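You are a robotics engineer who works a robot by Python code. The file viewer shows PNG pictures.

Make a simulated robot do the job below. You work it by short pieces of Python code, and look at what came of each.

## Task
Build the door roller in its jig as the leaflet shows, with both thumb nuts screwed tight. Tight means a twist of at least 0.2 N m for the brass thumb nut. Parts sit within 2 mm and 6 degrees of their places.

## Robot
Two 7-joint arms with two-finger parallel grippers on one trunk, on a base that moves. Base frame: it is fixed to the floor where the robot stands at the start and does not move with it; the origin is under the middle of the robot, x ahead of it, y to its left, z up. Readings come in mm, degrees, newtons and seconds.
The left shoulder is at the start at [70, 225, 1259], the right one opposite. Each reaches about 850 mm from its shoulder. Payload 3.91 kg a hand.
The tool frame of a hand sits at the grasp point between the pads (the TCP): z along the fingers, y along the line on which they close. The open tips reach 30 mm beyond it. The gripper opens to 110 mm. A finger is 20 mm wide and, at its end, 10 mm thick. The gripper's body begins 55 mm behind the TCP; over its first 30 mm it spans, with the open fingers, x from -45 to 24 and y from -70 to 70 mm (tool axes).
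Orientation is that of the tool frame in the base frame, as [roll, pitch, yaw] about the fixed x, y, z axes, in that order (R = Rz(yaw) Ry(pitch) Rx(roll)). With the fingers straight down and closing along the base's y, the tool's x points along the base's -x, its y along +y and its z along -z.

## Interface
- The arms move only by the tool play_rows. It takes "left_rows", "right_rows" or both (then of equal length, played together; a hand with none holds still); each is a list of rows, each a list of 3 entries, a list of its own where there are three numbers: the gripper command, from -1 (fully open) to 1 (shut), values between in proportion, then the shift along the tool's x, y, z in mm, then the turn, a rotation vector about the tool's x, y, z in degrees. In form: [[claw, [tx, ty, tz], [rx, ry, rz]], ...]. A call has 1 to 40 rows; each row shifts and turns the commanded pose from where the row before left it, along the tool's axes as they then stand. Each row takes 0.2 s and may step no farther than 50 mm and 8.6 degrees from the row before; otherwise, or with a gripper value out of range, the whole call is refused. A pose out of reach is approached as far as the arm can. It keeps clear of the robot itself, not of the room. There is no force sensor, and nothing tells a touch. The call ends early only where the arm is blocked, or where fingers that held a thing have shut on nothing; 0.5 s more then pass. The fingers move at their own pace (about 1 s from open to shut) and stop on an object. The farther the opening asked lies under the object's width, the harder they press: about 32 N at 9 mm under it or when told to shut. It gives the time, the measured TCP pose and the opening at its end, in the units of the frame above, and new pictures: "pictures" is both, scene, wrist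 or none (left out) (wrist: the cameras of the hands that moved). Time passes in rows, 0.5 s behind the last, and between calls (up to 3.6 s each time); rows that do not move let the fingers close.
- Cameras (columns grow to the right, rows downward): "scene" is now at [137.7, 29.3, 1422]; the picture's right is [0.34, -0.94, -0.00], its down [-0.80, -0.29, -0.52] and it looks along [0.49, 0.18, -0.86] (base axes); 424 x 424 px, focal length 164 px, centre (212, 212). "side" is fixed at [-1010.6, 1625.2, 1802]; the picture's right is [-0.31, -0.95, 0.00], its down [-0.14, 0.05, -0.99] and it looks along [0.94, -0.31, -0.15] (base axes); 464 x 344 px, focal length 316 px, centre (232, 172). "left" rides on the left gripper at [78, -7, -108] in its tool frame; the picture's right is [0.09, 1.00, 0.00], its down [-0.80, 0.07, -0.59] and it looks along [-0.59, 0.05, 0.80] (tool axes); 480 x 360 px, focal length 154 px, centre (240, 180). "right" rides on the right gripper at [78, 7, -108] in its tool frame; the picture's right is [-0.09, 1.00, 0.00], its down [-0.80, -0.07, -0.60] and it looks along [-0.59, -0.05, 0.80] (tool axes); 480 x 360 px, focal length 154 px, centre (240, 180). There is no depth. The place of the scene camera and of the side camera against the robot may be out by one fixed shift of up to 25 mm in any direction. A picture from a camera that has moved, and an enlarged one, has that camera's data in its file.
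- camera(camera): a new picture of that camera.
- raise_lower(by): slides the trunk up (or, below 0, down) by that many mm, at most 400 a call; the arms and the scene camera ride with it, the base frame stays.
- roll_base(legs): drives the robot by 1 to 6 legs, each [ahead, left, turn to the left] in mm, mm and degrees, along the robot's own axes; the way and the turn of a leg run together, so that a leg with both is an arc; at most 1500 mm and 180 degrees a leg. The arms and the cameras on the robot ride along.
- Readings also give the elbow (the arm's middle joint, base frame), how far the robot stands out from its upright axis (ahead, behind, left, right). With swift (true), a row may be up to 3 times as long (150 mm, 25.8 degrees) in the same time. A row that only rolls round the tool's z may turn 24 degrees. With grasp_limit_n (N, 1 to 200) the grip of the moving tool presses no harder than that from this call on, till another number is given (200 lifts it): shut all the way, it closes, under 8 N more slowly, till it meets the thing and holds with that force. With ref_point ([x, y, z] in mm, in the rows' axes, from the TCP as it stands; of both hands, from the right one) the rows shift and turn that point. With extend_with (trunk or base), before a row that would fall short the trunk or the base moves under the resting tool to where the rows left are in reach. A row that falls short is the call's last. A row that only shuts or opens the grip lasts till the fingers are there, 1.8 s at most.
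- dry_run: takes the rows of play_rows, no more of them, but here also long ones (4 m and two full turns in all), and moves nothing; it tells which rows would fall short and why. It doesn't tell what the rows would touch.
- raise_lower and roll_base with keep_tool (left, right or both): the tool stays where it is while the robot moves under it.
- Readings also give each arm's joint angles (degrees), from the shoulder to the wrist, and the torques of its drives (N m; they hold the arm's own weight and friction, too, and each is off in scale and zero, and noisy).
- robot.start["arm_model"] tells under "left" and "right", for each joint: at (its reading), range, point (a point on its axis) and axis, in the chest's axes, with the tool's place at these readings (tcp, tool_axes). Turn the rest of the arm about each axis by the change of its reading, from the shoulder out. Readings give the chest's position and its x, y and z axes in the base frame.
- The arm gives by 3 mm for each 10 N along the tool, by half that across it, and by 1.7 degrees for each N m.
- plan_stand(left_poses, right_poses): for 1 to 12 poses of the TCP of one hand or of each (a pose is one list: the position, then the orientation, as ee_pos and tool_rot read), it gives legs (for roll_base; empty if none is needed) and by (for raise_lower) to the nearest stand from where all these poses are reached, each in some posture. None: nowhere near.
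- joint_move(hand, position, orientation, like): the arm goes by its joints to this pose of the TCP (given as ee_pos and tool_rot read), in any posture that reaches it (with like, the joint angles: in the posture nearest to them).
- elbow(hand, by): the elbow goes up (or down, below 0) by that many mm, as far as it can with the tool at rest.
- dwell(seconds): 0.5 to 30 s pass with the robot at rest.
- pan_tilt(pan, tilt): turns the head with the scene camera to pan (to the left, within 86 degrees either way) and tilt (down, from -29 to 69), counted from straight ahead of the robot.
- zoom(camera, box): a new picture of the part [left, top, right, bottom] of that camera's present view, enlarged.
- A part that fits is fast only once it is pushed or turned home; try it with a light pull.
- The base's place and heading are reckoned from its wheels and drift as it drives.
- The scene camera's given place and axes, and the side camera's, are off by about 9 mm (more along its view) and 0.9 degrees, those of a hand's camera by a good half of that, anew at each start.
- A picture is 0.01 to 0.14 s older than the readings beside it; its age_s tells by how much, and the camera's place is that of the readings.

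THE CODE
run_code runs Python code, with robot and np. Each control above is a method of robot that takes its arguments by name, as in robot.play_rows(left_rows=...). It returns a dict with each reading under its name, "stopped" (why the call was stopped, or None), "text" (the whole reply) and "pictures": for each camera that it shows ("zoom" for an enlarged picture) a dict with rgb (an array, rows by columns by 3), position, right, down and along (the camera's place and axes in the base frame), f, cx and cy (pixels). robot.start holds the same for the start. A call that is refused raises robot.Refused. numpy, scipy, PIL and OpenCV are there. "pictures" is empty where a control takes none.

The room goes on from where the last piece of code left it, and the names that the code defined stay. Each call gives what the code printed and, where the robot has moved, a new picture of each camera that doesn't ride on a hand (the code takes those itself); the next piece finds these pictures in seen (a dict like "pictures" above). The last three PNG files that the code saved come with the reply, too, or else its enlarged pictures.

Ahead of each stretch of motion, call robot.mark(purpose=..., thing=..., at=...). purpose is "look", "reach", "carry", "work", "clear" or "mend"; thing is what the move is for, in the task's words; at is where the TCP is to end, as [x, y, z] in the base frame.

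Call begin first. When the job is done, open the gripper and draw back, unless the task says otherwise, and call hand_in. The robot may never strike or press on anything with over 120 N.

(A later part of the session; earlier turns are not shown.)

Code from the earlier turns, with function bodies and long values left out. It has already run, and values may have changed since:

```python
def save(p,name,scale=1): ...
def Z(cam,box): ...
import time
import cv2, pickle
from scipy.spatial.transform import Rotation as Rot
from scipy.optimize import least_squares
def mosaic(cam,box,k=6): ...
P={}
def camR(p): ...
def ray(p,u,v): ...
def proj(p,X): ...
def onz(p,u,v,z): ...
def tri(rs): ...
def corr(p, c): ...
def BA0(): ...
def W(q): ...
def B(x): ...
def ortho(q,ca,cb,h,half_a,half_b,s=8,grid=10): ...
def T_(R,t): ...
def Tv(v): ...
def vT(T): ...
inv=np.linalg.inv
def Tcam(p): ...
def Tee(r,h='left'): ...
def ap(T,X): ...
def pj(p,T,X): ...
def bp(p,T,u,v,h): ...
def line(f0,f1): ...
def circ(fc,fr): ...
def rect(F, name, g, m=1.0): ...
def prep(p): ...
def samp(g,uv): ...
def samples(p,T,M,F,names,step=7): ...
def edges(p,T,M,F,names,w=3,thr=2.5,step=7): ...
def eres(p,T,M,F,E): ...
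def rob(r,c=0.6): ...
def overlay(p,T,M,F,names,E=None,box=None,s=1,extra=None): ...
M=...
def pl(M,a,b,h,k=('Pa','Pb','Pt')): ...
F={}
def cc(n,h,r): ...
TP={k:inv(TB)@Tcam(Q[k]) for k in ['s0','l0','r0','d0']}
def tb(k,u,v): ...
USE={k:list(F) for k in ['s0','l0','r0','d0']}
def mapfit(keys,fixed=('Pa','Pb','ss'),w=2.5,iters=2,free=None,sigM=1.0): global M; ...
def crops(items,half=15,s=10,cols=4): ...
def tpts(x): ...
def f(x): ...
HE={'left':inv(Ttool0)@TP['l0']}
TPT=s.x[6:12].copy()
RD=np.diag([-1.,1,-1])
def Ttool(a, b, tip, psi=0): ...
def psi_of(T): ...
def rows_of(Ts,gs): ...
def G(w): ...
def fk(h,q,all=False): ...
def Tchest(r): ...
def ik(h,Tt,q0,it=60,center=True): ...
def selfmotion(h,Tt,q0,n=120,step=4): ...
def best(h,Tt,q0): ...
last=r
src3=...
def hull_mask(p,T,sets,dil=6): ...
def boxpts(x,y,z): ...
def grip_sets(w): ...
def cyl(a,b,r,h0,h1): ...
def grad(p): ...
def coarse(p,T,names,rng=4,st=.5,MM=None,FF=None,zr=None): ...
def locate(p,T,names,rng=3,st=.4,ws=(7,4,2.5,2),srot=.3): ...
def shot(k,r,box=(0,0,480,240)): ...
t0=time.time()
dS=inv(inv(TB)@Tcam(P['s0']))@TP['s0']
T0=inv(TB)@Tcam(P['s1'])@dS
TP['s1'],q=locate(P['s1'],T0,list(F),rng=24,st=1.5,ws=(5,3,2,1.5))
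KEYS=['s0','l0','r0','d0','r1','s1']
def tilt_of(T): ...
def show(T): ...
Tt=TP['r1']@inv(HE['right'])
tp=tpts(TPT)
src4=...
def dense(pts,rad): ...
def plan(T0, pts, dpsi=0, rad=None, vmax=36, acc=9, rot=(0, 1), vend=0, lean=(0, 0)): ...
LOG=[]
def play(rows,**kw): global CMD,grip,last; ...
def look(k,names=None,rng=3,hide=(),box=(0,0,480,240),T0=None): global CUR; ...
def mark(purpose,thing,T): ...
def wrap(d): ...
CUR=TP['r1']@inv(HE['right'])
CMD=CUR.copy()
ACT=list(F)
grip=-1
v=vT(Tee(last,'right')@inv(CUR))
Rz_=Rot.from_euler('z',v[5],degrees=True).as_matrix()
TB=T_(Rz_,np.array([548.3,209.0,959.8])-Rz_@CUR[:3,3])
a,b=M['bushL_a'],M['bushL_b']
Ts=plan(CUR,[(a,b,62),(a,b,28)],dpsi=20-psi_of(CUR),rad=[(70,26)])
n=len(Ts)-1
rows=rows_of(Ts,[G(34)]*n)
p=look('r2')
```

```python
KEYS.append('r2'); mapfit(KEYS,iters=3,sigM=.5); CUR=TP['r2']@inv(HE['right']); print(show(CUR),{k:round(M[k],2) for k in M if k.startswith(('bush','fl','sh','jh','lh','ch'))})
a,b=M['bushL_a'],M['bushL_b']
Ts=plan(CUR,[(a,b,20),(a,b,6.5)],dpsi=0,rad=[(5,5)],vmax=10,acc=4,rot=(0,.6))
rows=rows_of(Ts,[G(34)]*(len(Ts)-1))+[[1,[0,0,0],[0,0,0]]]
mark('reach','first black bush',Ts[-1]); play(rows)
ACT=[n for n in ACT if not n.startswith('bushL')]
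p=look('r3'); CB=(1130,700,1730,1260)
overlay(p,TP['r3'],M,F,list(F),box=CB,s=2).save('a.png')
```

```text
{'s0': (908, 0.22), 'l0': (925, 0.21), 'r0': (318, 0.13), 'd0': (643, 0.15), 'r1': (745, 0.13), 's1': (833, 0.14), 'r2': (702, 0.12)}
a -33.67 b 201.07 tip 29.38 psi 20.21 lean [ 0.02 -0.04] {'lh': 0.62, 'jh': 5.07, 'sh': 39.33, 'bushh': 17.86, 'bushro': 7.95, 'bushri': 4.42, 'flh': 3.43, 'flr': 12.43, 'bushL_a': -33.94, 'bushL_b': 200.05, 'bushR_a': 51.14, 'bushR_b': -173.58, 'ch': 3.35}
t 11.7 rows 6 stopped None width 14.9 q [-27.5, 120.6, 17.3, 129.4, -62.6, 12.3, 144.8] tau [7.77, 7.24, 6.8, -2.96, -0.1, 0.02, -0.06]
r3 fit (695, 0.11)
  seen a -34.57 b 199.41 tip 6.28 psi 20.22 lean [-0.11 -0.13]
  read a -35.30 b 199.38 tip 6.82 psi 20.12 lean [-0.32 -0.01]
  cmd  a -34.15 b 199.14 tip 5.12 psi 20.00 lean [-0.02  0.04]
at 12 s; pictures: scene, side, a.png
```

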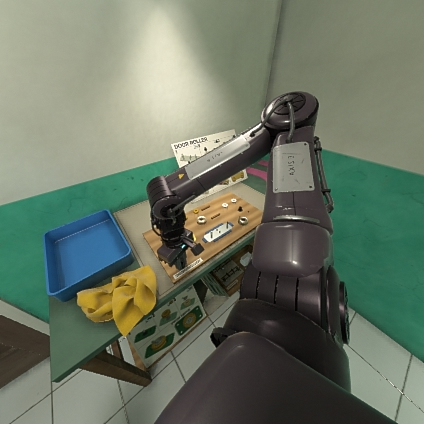

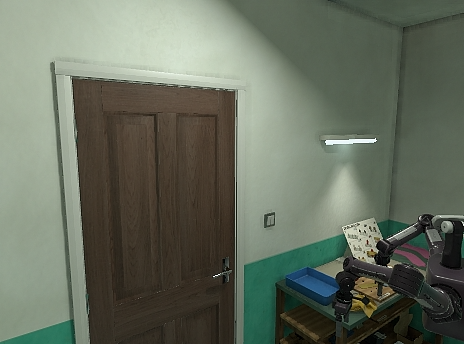

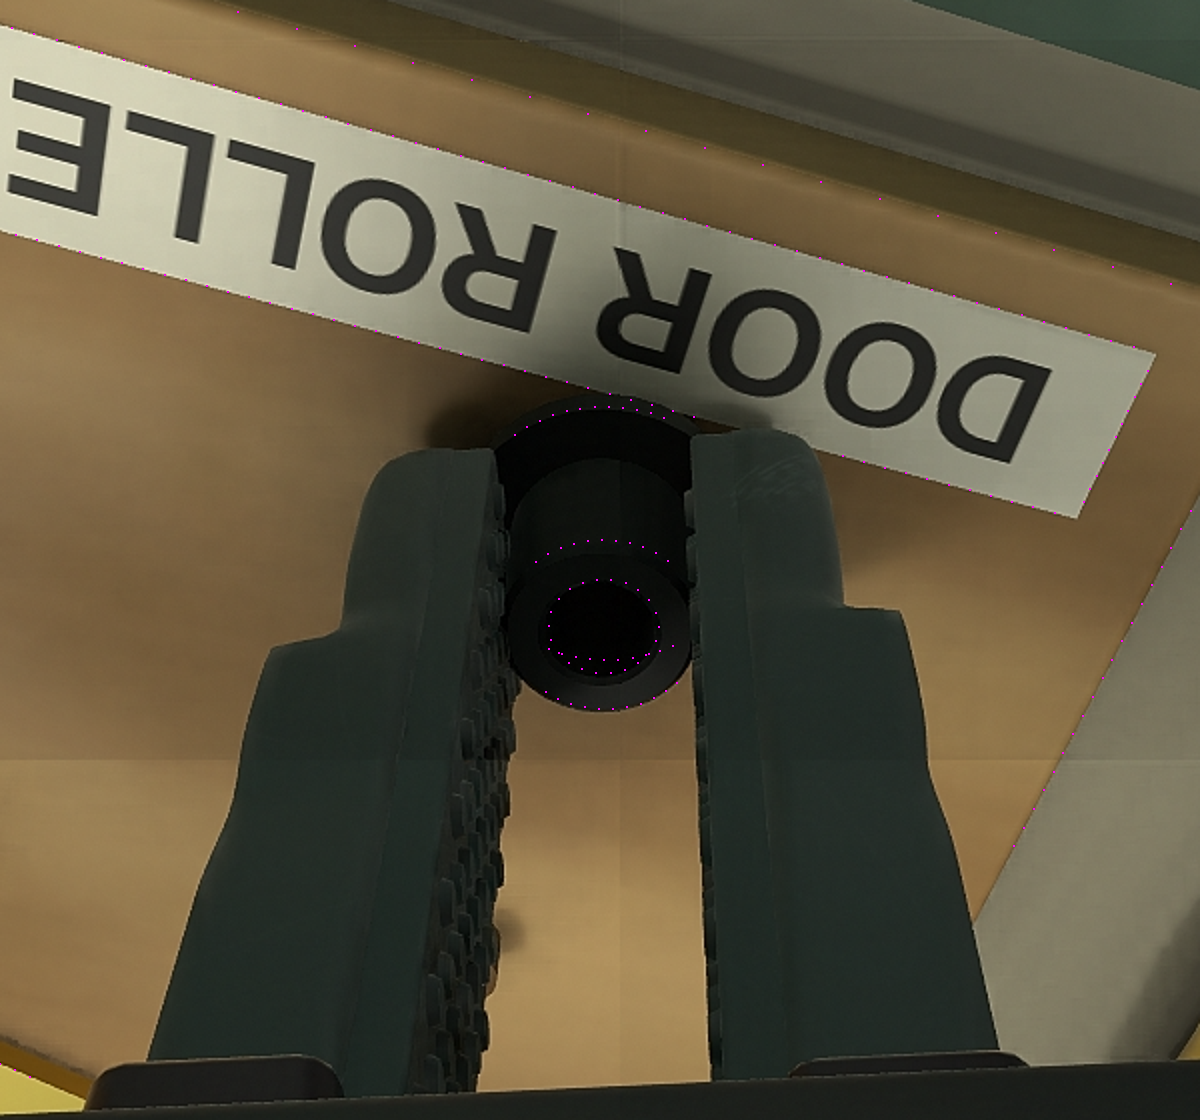

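```python
def bright(p,g=.45,top=255):
    q=dict(p); q['rgb']=(255*np.clip(p['rgb']/top,0,1)**g).astype(np.uint8); q.pop('g',None); q.pop('gx',None); q.pop('gy',None); return q
overlay(bright(P['r3'],.6,60),TP['r3'],M,F,list(F),box=(1340,880,1520,1070),s=6).save('a.png')
overlay(bright(P['r2'],.6,60),TP['r2'],M,F,list(F),box=(1340,810,1520,1000),s=6).save('b.png')
```

```text
at 12 s; pictures: a.png, b.png
```

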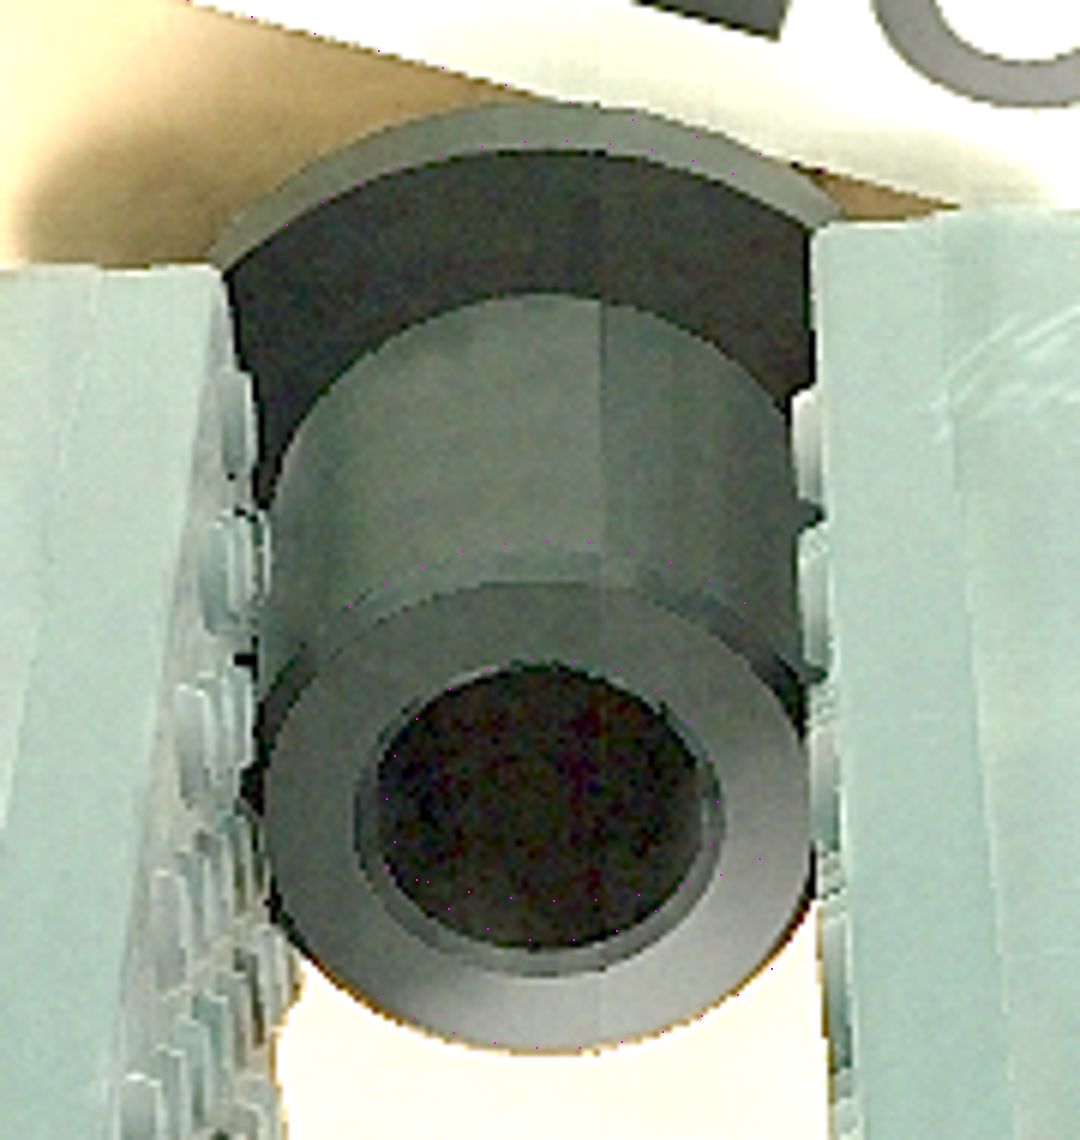

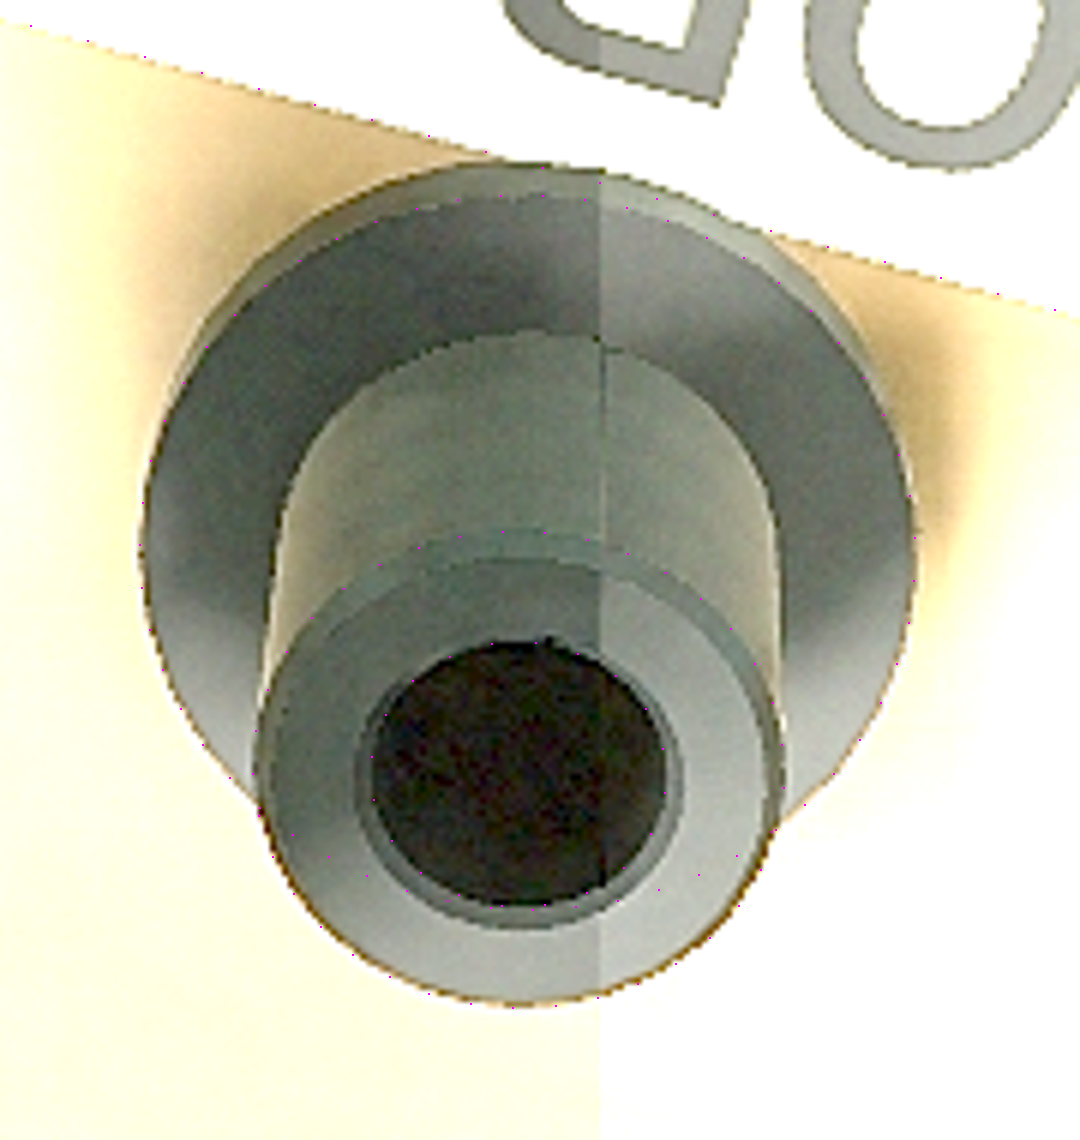

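```python
src5=r'''
TH_=T_(RD,[0,0,30])      # fingertip frame, z up, x away from the hand camera
def arc(r,h,a0=0,a1=360,c=(0,0)):
    def fn(K,t):
        u=np.radians(a0+(a1-a0)*t); rr=K[r] if isinstance(r,str) else r; hh=K[h] if isinstance(h,str) else h
        return ap(Tv(np.array([K[n] for n in PK])),np.stack([c[0]+rr*np.cos(u),c[1]+rr*np.sin(u),hh+0*u],-1))
    return dict(fn=fn,closed=(a1-a0)>=360)
def pline(p0,p1):
    g=lambda K,p:np.array([K[v] if isinstance(v,str) else v for v in p],float)
    return dict(fn=lambda K,t:ap(Tv(np.array([K[n] for n in PK])),np.outer(1-t,g(K,p0))+np.outer(t,g(K,p1))),closed=False)
PK=['x','y','z','rx','ry','rz']
def pfit(p,T,K,FF,free,ws=(5,3,2,1.5),thr=1.2,sig=None,quiet=False):
    K=dict(K); x0=np.array([K[n] for n in free],float); x=x0.copy(); sg=np.array([(sig or {}).get(n,3) for n in free])
    for w in ws:
        E=edges(p,T,K,FF,list(FF),w,thr,step=4)
        s=least_squares(lambda x:np.r_[rob(eres(p,T,{**K,**dict(zip(free,x))},FF,E),max(.5,w/4))/.5,(x-x0)/sg],x); x=s.x; K.update(zip(free,map(float,x)))
    e=eres(p,T,K,FF,E)
    if not quiet: print('  part',{n:round(K[n],2) for n in free},len(e),round(float(np.median(np.abs(e))),2))
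    return K
def camH(): return inv(TH_)@HE['right']
def part_in_board(K,T=None): return (CUR if T is None else T)@TH_@Tv(np.array([K[n] for n in PK]))
def tip_for(K,a,b,h,psi):
    # fingertip place that puts the held part's origin at (a,b,h)
    return np.array([a,b,h])-Rot.from_euler('z',psi,degrees=True).apply([K['x'],K['y'],K['z']])
def K_from(a,b,h,K0={},t=None):
    x=ap(inv(CUR@TH_),[a,b,h]); return {**K0,'x':x[0],'y':x[1],'z':x[2],'rx':0,'ry':0,'rz':0 if t is None else wrap(t-psi_of(CUR))}
'''
open('lib5.py','w').write(src5); exec(src5)
FB=dict(ti=arc('ri','ht'),to=arc('ro','ht'),ft=arc('rf','hf',135,225),tb=arc('rt','hf',125,235),fb=arc('rf','h0',135,225))
KB=dict(ri=5,ro=7.5,ht=18.4,rf=12.43,hf=3.43,rt=7.95,h0=.2,x=M['bushL_a'],y=M['bushL_b'],z=0,rx=0,ry=0,rz=20)
KB=pfit(P['r2'],TP['r2'],KB,FB,['ri','ro','ht','hf','rt','h0'],ws=(2,1.5,1.5))
K=K_from(M['bushL_a'],M['bushL_b'],0,KB); print({n:round(K[n],2) for n in PK})
K=pfit(P['r3'],camH(),K,FB,['x','y'],ws=(3,2,1.5)); _=pfit(P['r3'],camH(),K,FB,['x','y','rx','ry'],ws=(2,1.5))
SL=np.array(pl(M,0,M['ss'],M['sh'])); SR=np.array(pl(M,0,-M['ss'],M['sh']))
psi=10; tg=tip_for(K,SL[0],SL[1],SL[2]+4,psi); c=ap(CUR,[0,0,30])
Ts=plan(CUR,[(c[0],c[1],tg[2]+16),(tg[0],tg[1],tg[2]+16),tg],dpsi=psi-psi_of(CUR),rad=[(45,50),(40,13)],rot=(.1,.9))
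rows=rows_of(Ts,[1]*(len(Ts)-1)); print(robot.dry_run(right_rows=rows)['text'])
mark('carry','first black bush onto the left stud',Ts[-1]); play(rows)
def hidecyl(K,r,h): return [ap(TH_,cyl(K['x'],K['y'],r,K['z'],K['z']+h))]
p=look('r4',hide=hidecyl(K,12.5,18.5))
K=pfit(p,camH(),K,FB,['x','y'],ws=(3,2,1.5)); _=pfit(p,camH(),K,FB,['x','y','rx','ry'],ws=(2,1.5)); print(part_in_board(K)[:3,3],SL)
overlay(p,TP['r4'],M,F,ACT,box=(600,600,1900,1260),s=1.3).save('a.png')
```

```text
part {'ri': 4.85, 'ro': 7.47, 'ht': 18.65, 'hf': 3.4, 'rt': 7.93, 'h0': 0.48} 150 0.24
{'x': np.float64(0.83), 'y': np.float64(0.4), 'z': np.float64(-6.28), 'rx': 0, 'ry': 0, 'rz': 0}
  part {'x': 0.98, 'y': -0.0} 130 0.23
  part {'x': 0.94, 'y': 0.0, 'rx': 0.03, 'ry': 0.21} 131 0.22
every row is in reach
t 14.2 rows 10 stopped None width 14.1 q [13.1, 119.1, -24.9, 117.0, -67.8, 20.6, 122.0] tau [4.98, 12.23, 7.35, -3.44, -0.03, -0.06, -0.02]
r4 fit (949, 0.22)
  seen a -1.66 b 40.94 tip 49.83 psi 10.14 lean [0.16 0.05]
  read a -1.76 b 40.20 tip 49.92 psi 10.12 lean [-0.04  0.2 ]
  cmd  a -1.25 b 41.22 tip 48.03 psi 9.78 lean [0.09 0.17]
numpy/_core/fromnumeric.py:3860: RuntimeWarning: Mean of empty slice.
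  return _methods._mean(a, axis=axis, dtype=dtype,
numpy/_core/_methods.py:144: RuntimeWarning: invalid value encountered in scalar divide
  ret = ret.dtype.type(ret / rcount)
  part {'x': 0.98, 'y': -0.0} 0 nan
  part {'x': 0.98, 'y': -0.0, 'rx': 0.0, 'ry': 0.0} 0 nan
[-0.67 41.11 43.56] [-0.03 41.9  39.33]
at 14 s; pictures: scene, side, a.png
```

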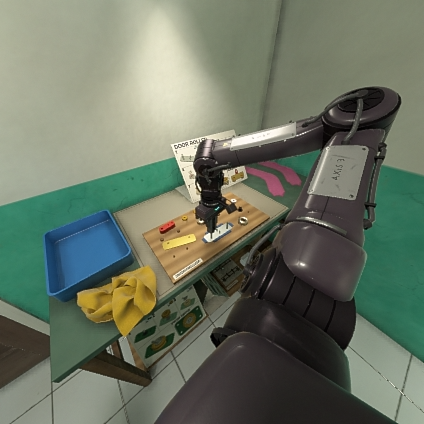

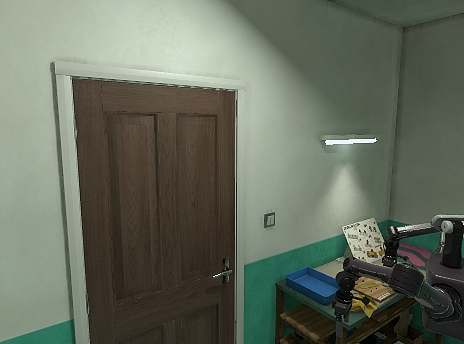

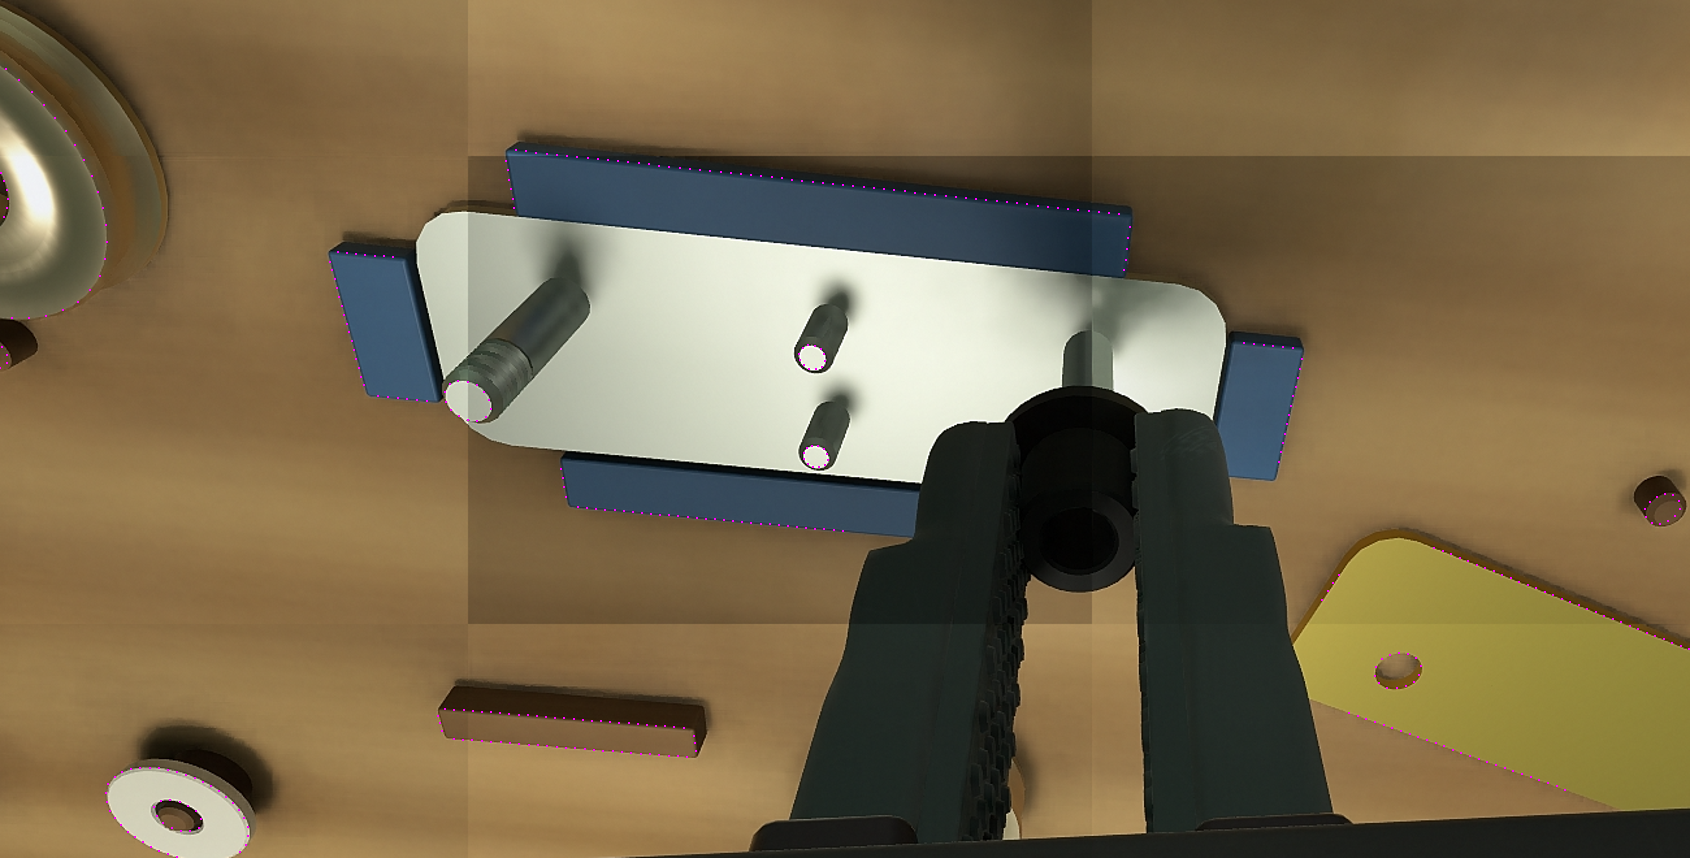

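```python
def unmask(p):
    q=dict(p); prep(p); q['g']=p['g']; q['mask']=hull_mask(p,HE['right'],grip_sets(p['r']['right_width']),4); return q
for k in ('pa0','pa1'): F['base_'+k]=line(lambda M,k=k:pl(M,M[k],-52,M['ph']),lambda M,k=k:pl(M,M[k],52,M['ph']))
del F['base_pa0']
for sg,n in ((1,'l'),(-1,'r')): F['base_e'+n]=line(lambda M,sg=sg:pl(M,-1,sg*M['pbw'],M['ph']),lambda M,sg=sg:pl(M,16,sg*M['pbw'],M['ph']))
for k in KEYS+['r4']: USE[k]=USE[k]+['base_pa1']
ACT.append('base_pa1')
KEYS+=['r4']; mapfit(KEYS,iters=3,sigM=.5); CUR=TP['r4']@inv(HE['right']); print(show(CUR),{k:round(M[k],2) for k in M if k.startswith(('P','p','sh','jh','lh','ch'))})
K=pfit(unmask(p),camH(),K,FB,['x','y'],ws=(3,2,1.5)); _=pfit(unmask(p),camH(),K,FB,['x','y','rx','ry'],ws=(2,1.5))
SL=np.array(pl(M,0,M['ss'],M['sh'])); SR=np.array(pl(M,0,-M['ss'],M['sh'])); print(part_in_board(K)[:3,3],SL)
def scene(k,box=(165,190,271,296),names=None):
    global TS
    P[k]=mosaic('scene',box,8); T,q=locate(P[k],TS,names or ACT,rng=3,st=.6,ws=(4,2.5,2)); TP[k]=TS=T; print(k,q)
    for n in('gx','gy'): P[k].pop(n,None)
    return P[k]
TS=TP['s1']; ps=scene('s4')
def around(p,T,x,half):
    u,v=pj(p,T,np.array(x,float)); return (u-half,v-half,u+half,v+half)
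Tsh=inv(CUR@TH_)@TS
overlay(bright(ps,.7),Tsh,K,dict(a=arc('rf','h0'),b=arc('rf','hf'),c=arc('ro','ht')),['a','c'],box=around(ps,TS,SL,90),s=6).save('a.png')
```

```text
{'s0': (934, 0.22), 'l0': (953, 0.19), 'r0': (318, 0.14), 'd0': (650, 0.14), 'r1': (775, 0.12), 's1': (853, 0.14), 'r2': (756, 0.1), 'r4': (820, 0.14)}
a -1.71 b 40.98 tip 49.98 psi 10.12 lean [0.11 0.05] {'lh': 0.74, 'jh': 5.17, 'Pa': 0, 'Pb': 0, 'Pt': 0.01, 'ph': 3.48, 'pa0': -13.04, 'pa1': 27.02, 'pbw': 63.89, 'sh': 39.38, 'pinh': 17.41, 'pinr': 1.97, 'pinNa': -1.0, 'pinFa': 15.96, 'ch': 3.43}
  part {'x': 0.93, 'y': 0.0} 135 0.13
  part {'x': 0.93, 'y': -0.01, 'rx': -0.05, 'ry': -0.04} 135 0.13
[-0.79 41.15 43.71] [-0.01 41.9  39.38]
s4 (718, 0.15)
at 14 s; pictures: a.png
```

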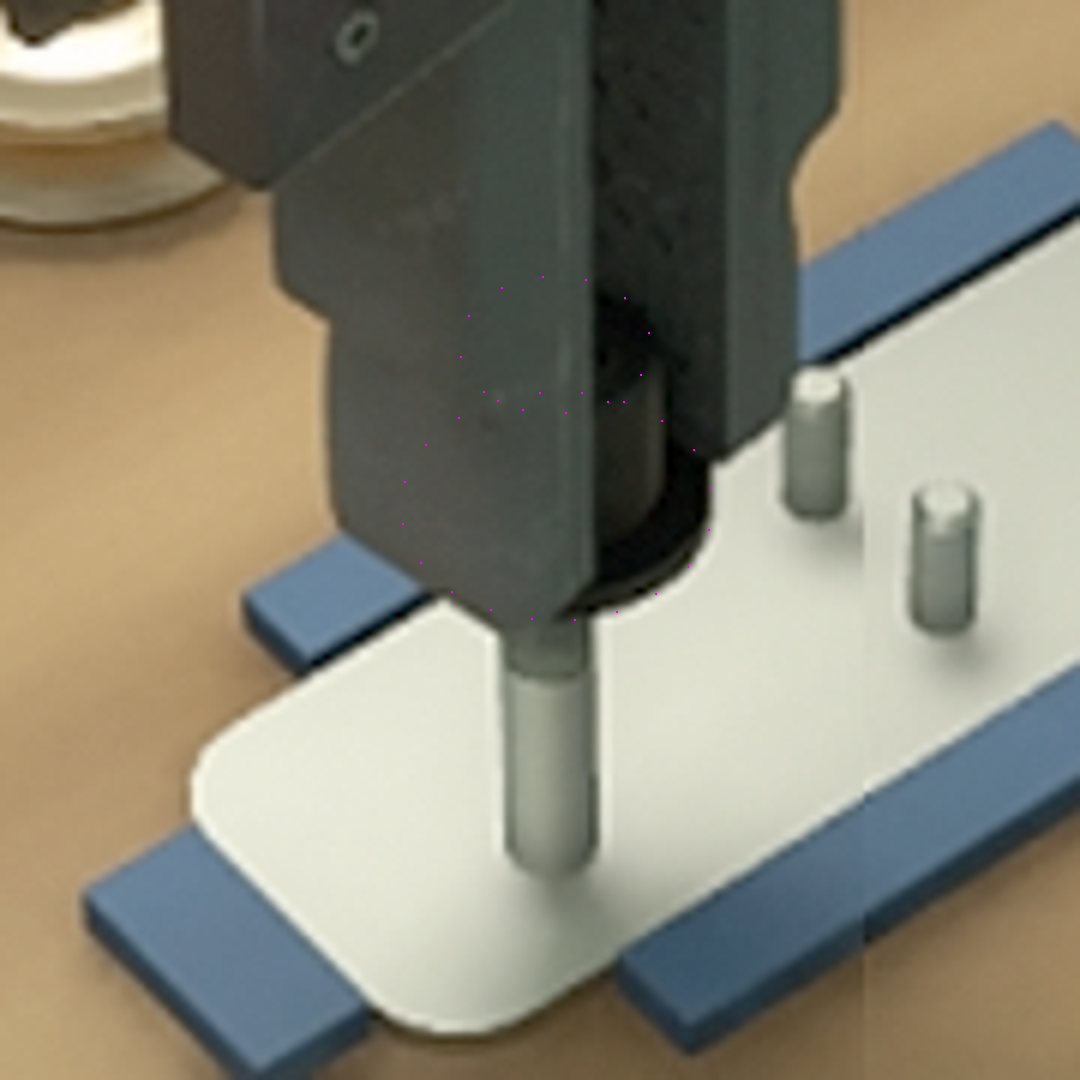

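```python
psi=psi_of(CUR)
Ts=plan(CUR,[tip_for(K,SL[0],SL[1],SL[2]+2.5,psi),tip_for(K,SL[0],SL[1],SL[2]-9,psi)],rad=[(1,1)],vmax=4,acc=2,rot=(0,.3))
mark('carry','first black bush onto the left stud',Ts[-1]); play(rows_of(Ts,[1]*(len(Ts)-1)))
p=look('r5',hide=hidecyl(K,12.5,18.5))
K2=pfit(unmask(p),camH(),K,FB,['x','y'],ws=(3,2,1.5)); print(part_in_board(K2)[:3,3],SL)
overlay(bright(p,.7),TP['r5'],M,F,ACT,box=(800,600,1800,1260),s=1.3).save('a.png')
```

```text
t 15.6 rows 6 stopped None width 14.1 q [12.2, 117.6, -26.0, 116.9, -66.6, 18.5, 122.1] tau [3.87, 11.28, 6.96, -3.65, -0.26, -0.09, -0.04]
r5 fit (973, 0.17)
  seen a -1.82 b 41.29 tip 35.31 psi 10.12 lean [0.12 0.08]
  read a -2.02 b 40.70 tip 36.42 psi 10.12 lean [-0.04  0.2 ]
  cmd  a -0.46 b 41.99 tip 34.71 psi 9.78 lean [-0.02  0.12]
  part {'x': 0.93, 'y': 0.01} 133 0.15
[-0.89 41.47 29.04] [-0.01 41.9  39.38]
at 16 s; pictures: scene, side, a.png
```

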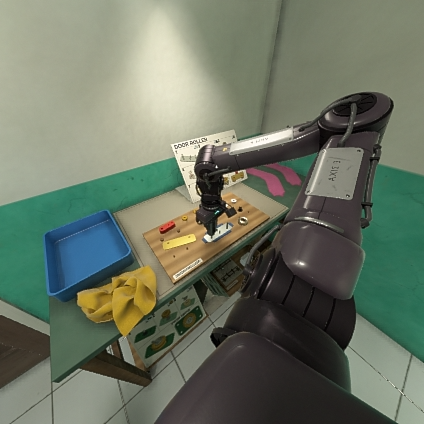

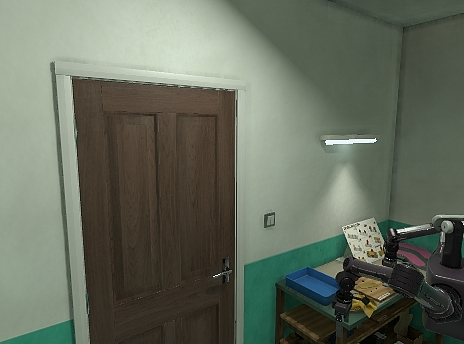

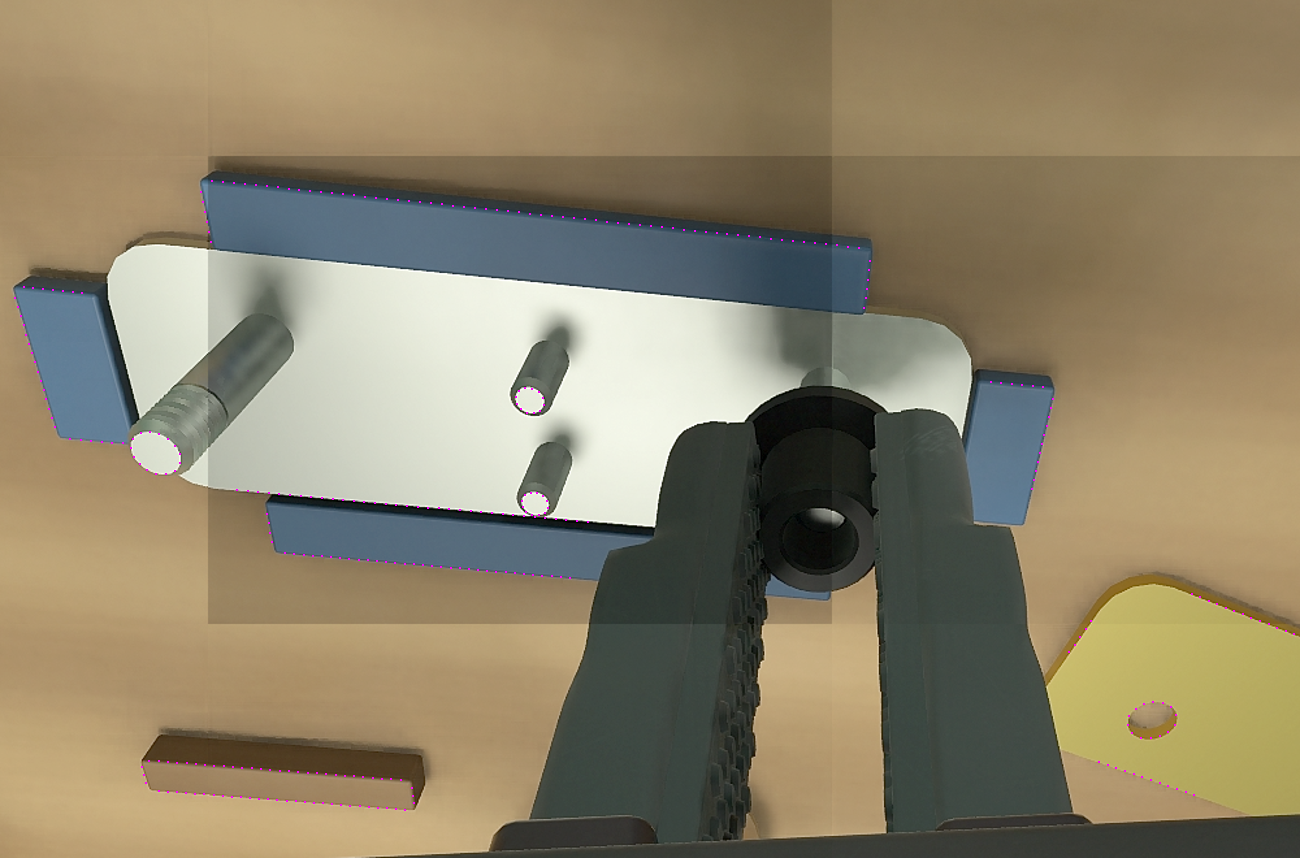

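```python
def basefit(k,names):
    global SL,SR
    FF={n:F[n] for n in names}
    MM=pfit(P[k],TP[k],M,FF,['Pa','Pb','Pt'],ws=(4,2.5,2),thr=2.5,sig=dict(Pa=.5,Pb=.5,Pt=.5)); M.update(MM)
    SL=np.array(pl(M,0,M['ss'],M['sh'])); SR=np.array(pl(M,0,-M['ss'],M['sh'])); print('  studs',SL,SR)
BASEF=['studL','studR','pinN','pinF','base_pa1','base_el','base_er']
ACT=[n for n in ACT if n not in BASEF]
basefit('r5',['studR','pinN','pinF','base_pa1','base_er'])
psi=psi_of(CUR)
Ts=plan(CUR,[tip_for(K,-.1,41.85,24,psi),tip_for(K,-.1,41.85,2.8,psi)],rad=[(2,2)],vmax=8,acc=3,rot=(0,.3))
play(rows_of(Ts,[1]*(len(Ts)-1)))
p=look('r6',hide=hidecyl(K,12.5,18.5))
K2=pfit(unmask(p),camH(),K,FB,['x','y'],ws=(3,2,1.5)); print(part_in_board(K2)[:3,3]); basefit('r6',['studL','studR','pinN','pinF','base_pa1','base_er'])
overlay(bright(p,.7),TP['r6'],M,F,ACT+BASEF,box=(800,600,1800,1260),s=1.3).save('a.png')
```

```text
part {'Pa': -0.15, 'Pb': -0.02, 'Pt': 0.14} 111 0.09
  studs [-0.25 41.88 39.38] [ -0.06 -41.92  39.38]
t 17.2 rows 6 stopped None width 14.1 q [9.3, 114.4, -26.3, 115.6, -65.2, 15.1, 122.3] tau [5.55, 12.56, 7.31, -3.03, 0.03, -0.1, -0.11]
r6 fit (844, 0.19)
  seen a 0.25 b 41.73 tip 9.39 psi 9.75 lean [-0.09  0.12]
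  read a 0.72 b 40.99 tip 8.72 psi 9.82 lean [-0.21  0.06]
  cmd  a 0.28 b 42.40 tip 8.47 psi 9.78 lean [-0.14  0.04]
  part {'x': 0.92, 'y': 0.0} 124 0.21
[ 1.14 41.9   3.11]
  part {'Pa': 0.37, 'Pb': 0.09, 'Pt': -0.28} 129 0.09
  studs [ 0.57 41.99 39.38] [  0.16 -41.81  39.38]
at 17 s; pictures: scene, side, a.png
```

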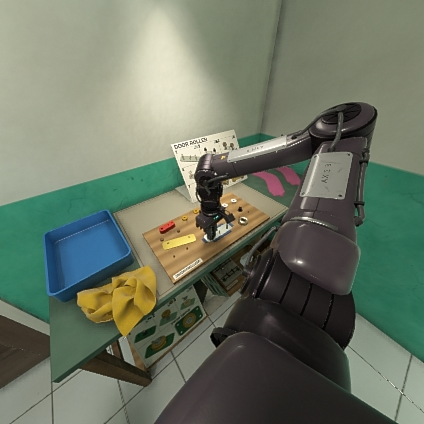

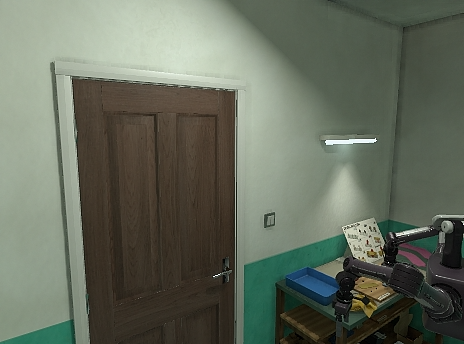

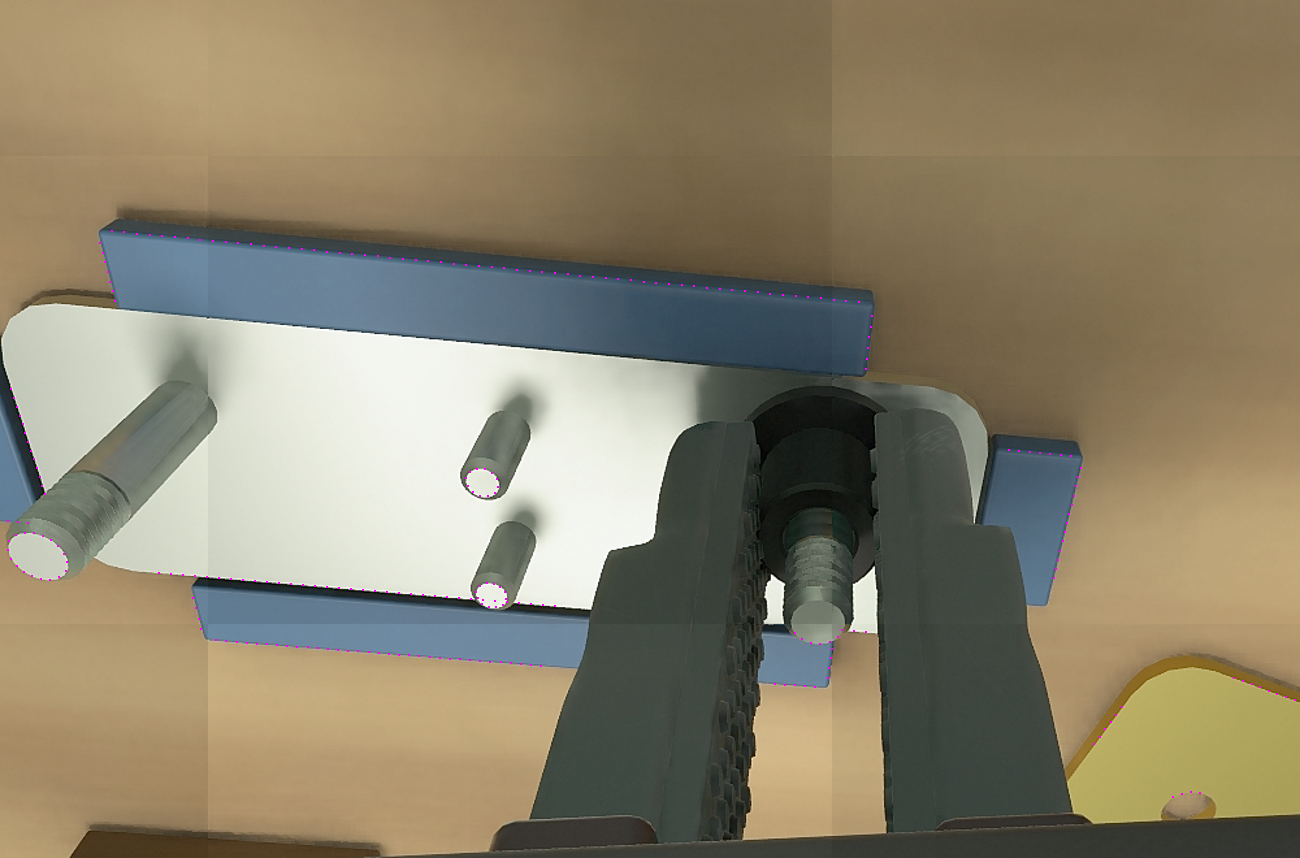

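```python
ERR=np.array([-.6,-.5,1.1]); EPSI=.2
def est():
    T=CMD.copy(); T[:3,:3]=Rot.from_euler('z',EPSI,degrees=True).as_matrix()@T[:3,:3]; T[:3,3]+=ERR; return T
def tip(T): return ap(T,[0,0,30])
def hold(g,n=1): return [[float(g),[0,0,0],[0,0,0]]]*n
def err(): print('  err',tip(CUR)-tip(CMD),round(wrap(psi_of(CUR)-psi_of(CMD)),2))
mark('clear','first black bush',CUR); play(hold(G(27)))
E0=est(); c=tip(E0); a,b=M['bushR_a'],M['bushR_b']
Ts=plan(E0,[(c[0],c[1],62),(a,b,58),(a,b,6.8)],dpsi=0-psi_of(E0),rad=[(18,35),(50,32)],rot=(.15,.8))
rows=rows_of(Ts,[G(32)]*(len(Ts)-1))+hold(1); print(robot.dry_run(right_rows=rows)['text'])
mark('reach','second black bush',Ts[-1]); play(rows)
ACT=[n for n in ACT if not n.startswith('bushR')]
p=look('r7'); err()
K=K_from(a,b,0,KB); print({n:round(float(K[n]),2) for n in PK}); K['y']=0
K=pfit(unmask(p),camH(),K,FB,['x','y'],ws=(3,2,1.5)); _=pfit(unmask(p),camH(),K,FB,['x','y','rx','ry'],ws=(2,1.5))
overlay(bright(p,.6),camH(),K,FB,list(FB),box=CB,s=2).save('a.png')
```

```text
t 17.9 rows 1 stopped None width 27.0 q [9.4, 114.5, -26.4, 115.7, -65.2, 15.2, 122.2] tau [4.87, 12.12, 7.45, -2.85, -0.09, 0.05, 0.02]
every row is in reach
t 22.6 rows 14 stopped None width 14.5 q [-3.8, 112.2, -31.1, 73.1, -62.1, 31.1, 96.5] tau [5.43, 17.69, 6.26, -4.71, 0.0, 0.05, -0.07]
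r7 fit (616, 0.32)
  seen a 49.70 b -172.94 tip 7.60 psi -0.32 lean [-0.17  0.01]
  read a 50.12 b -174.20 tip 6.42 psi -0.28 lean [-0.1  0. ]
  cmd  a 50.90 b -173.31 tip 5.70 psi -0.20 lean [0. 0.]
  err [-1.2   0.38  1.9 ] -0.12
{'x': 1.38, 'y': -0.69, 'z': -7.6, 'rx': 0.0, 'ry': 0.0, 'rz': 0.0}
  part {'x': 1.4, 'y': -0.14} 134 0.48
  part {'x': 1.24, 'y': -0.13, 'rx': -0.39, 'ry': 0.97} 138 0.27
at 23 s; pictures: scene, side, a.png
```

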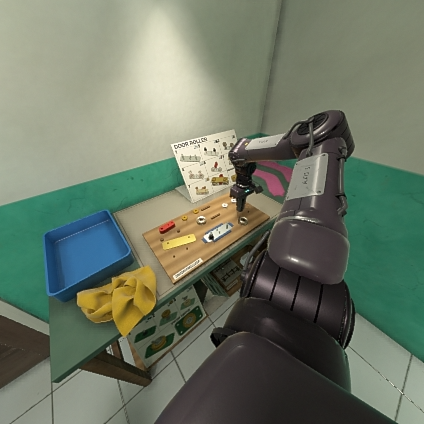

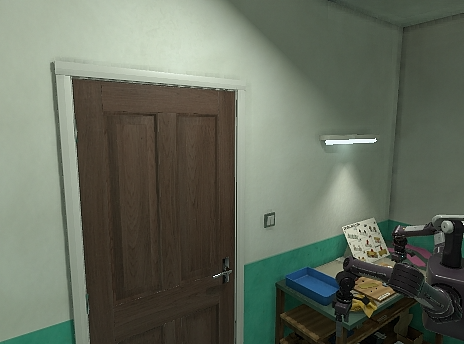

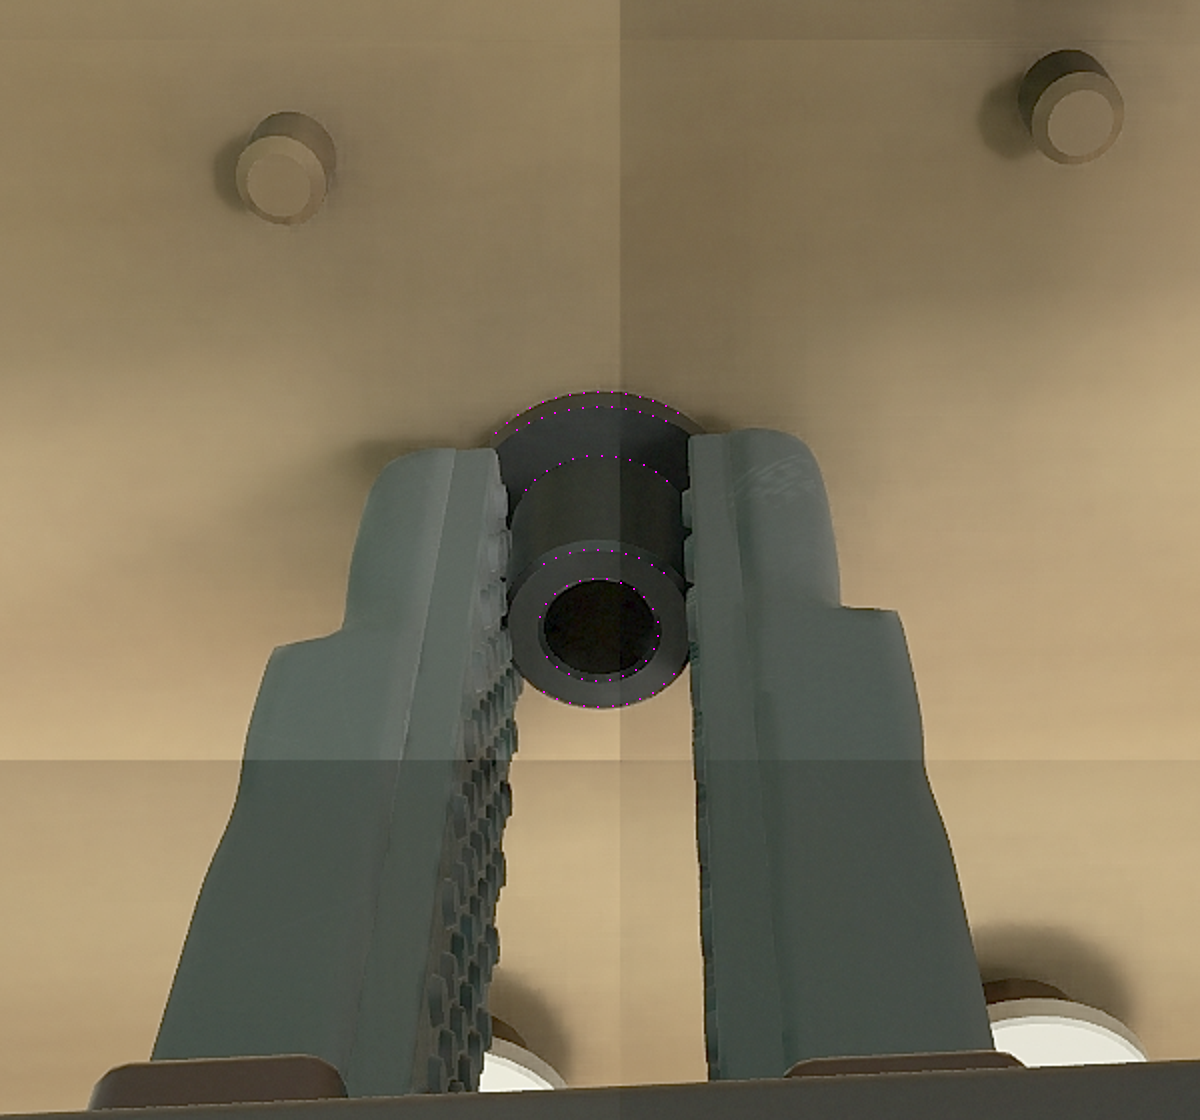

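```python
psi=5; E0=est(); c=tip(E0); tg=tip_for(K,SR[0],SR[1],SR[2]+3,psi)
Ts=plan(E0,[(c[0],c[1],tg[2]+15),(tg[0],tg[1],tg[2]+15),tg],dpsi=psi-psi_of(E0),rad=[(42,45),(40,13)],rot=(.1,.9))
rows=rows_of(Ts,[1]*(len(Ts)-1))
mark('carry','second black bush onto the right stud',Ts[-1]); play(rows)
p=look('r8',hide=hidecyl(K,12.5,18.5)); err()
K=pfit(unmask(p),camH(),K,FB,['x','y'],ws=(3,2,1.5)); _=pfit(unmask(p),camH(),K,FB,['x','y','rx','ry'],ws=(2,1.5)); print(part_in_board(K)[:3,3]); basefit('r8',['studL','pinN','pinF','base_pa1','base_er','base_el'])
overlay(bright(p,.7),TP['r8'],M,F,ACT+BASEF,box=(1000,600,2200,1260),s=1.3).save('a.png')
```

```text
t 24.9 rows 10 stopped None width 14.5 q [18.6, 122.7, -38.3, 107.9, -64.5, 24.4, 113.2] tau [2.99, 12.67, 7.55, -4.68, -0.09, 0.09, -0.09]
r8 fit (772, 0.17)
  seen a -0.54 b -41.64 tip 51.12 psi 4.90 lean [0.1  0.11]
  read a -0.24 b -42.95 tip 50.42 psi 4.82 lean [-0.01  0.1 ]
  cmd  a -0.18 b -41.11 tip 48.88 psi 4.80 lean [0. 0.]
  err [-0.35 -0.53  2.24] 0.1
  part {'x': 1.4, 'y': -0.12} 140 0.36
  part {'x': 1.32, 'y': -0.05, 'rx': 0.24, 'ry': 0.47} 142 0.28
[  0.88 -41.62  43.53]
  part {'Pa': 0.36, 'Pb': 0.07, 'Pt': -0.24} 115 0.09
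  studs [ 0.54 41.97 39.38] [  0.18 -41.83  39.38]
at 25 s; pictures: scene, side, a.png
```

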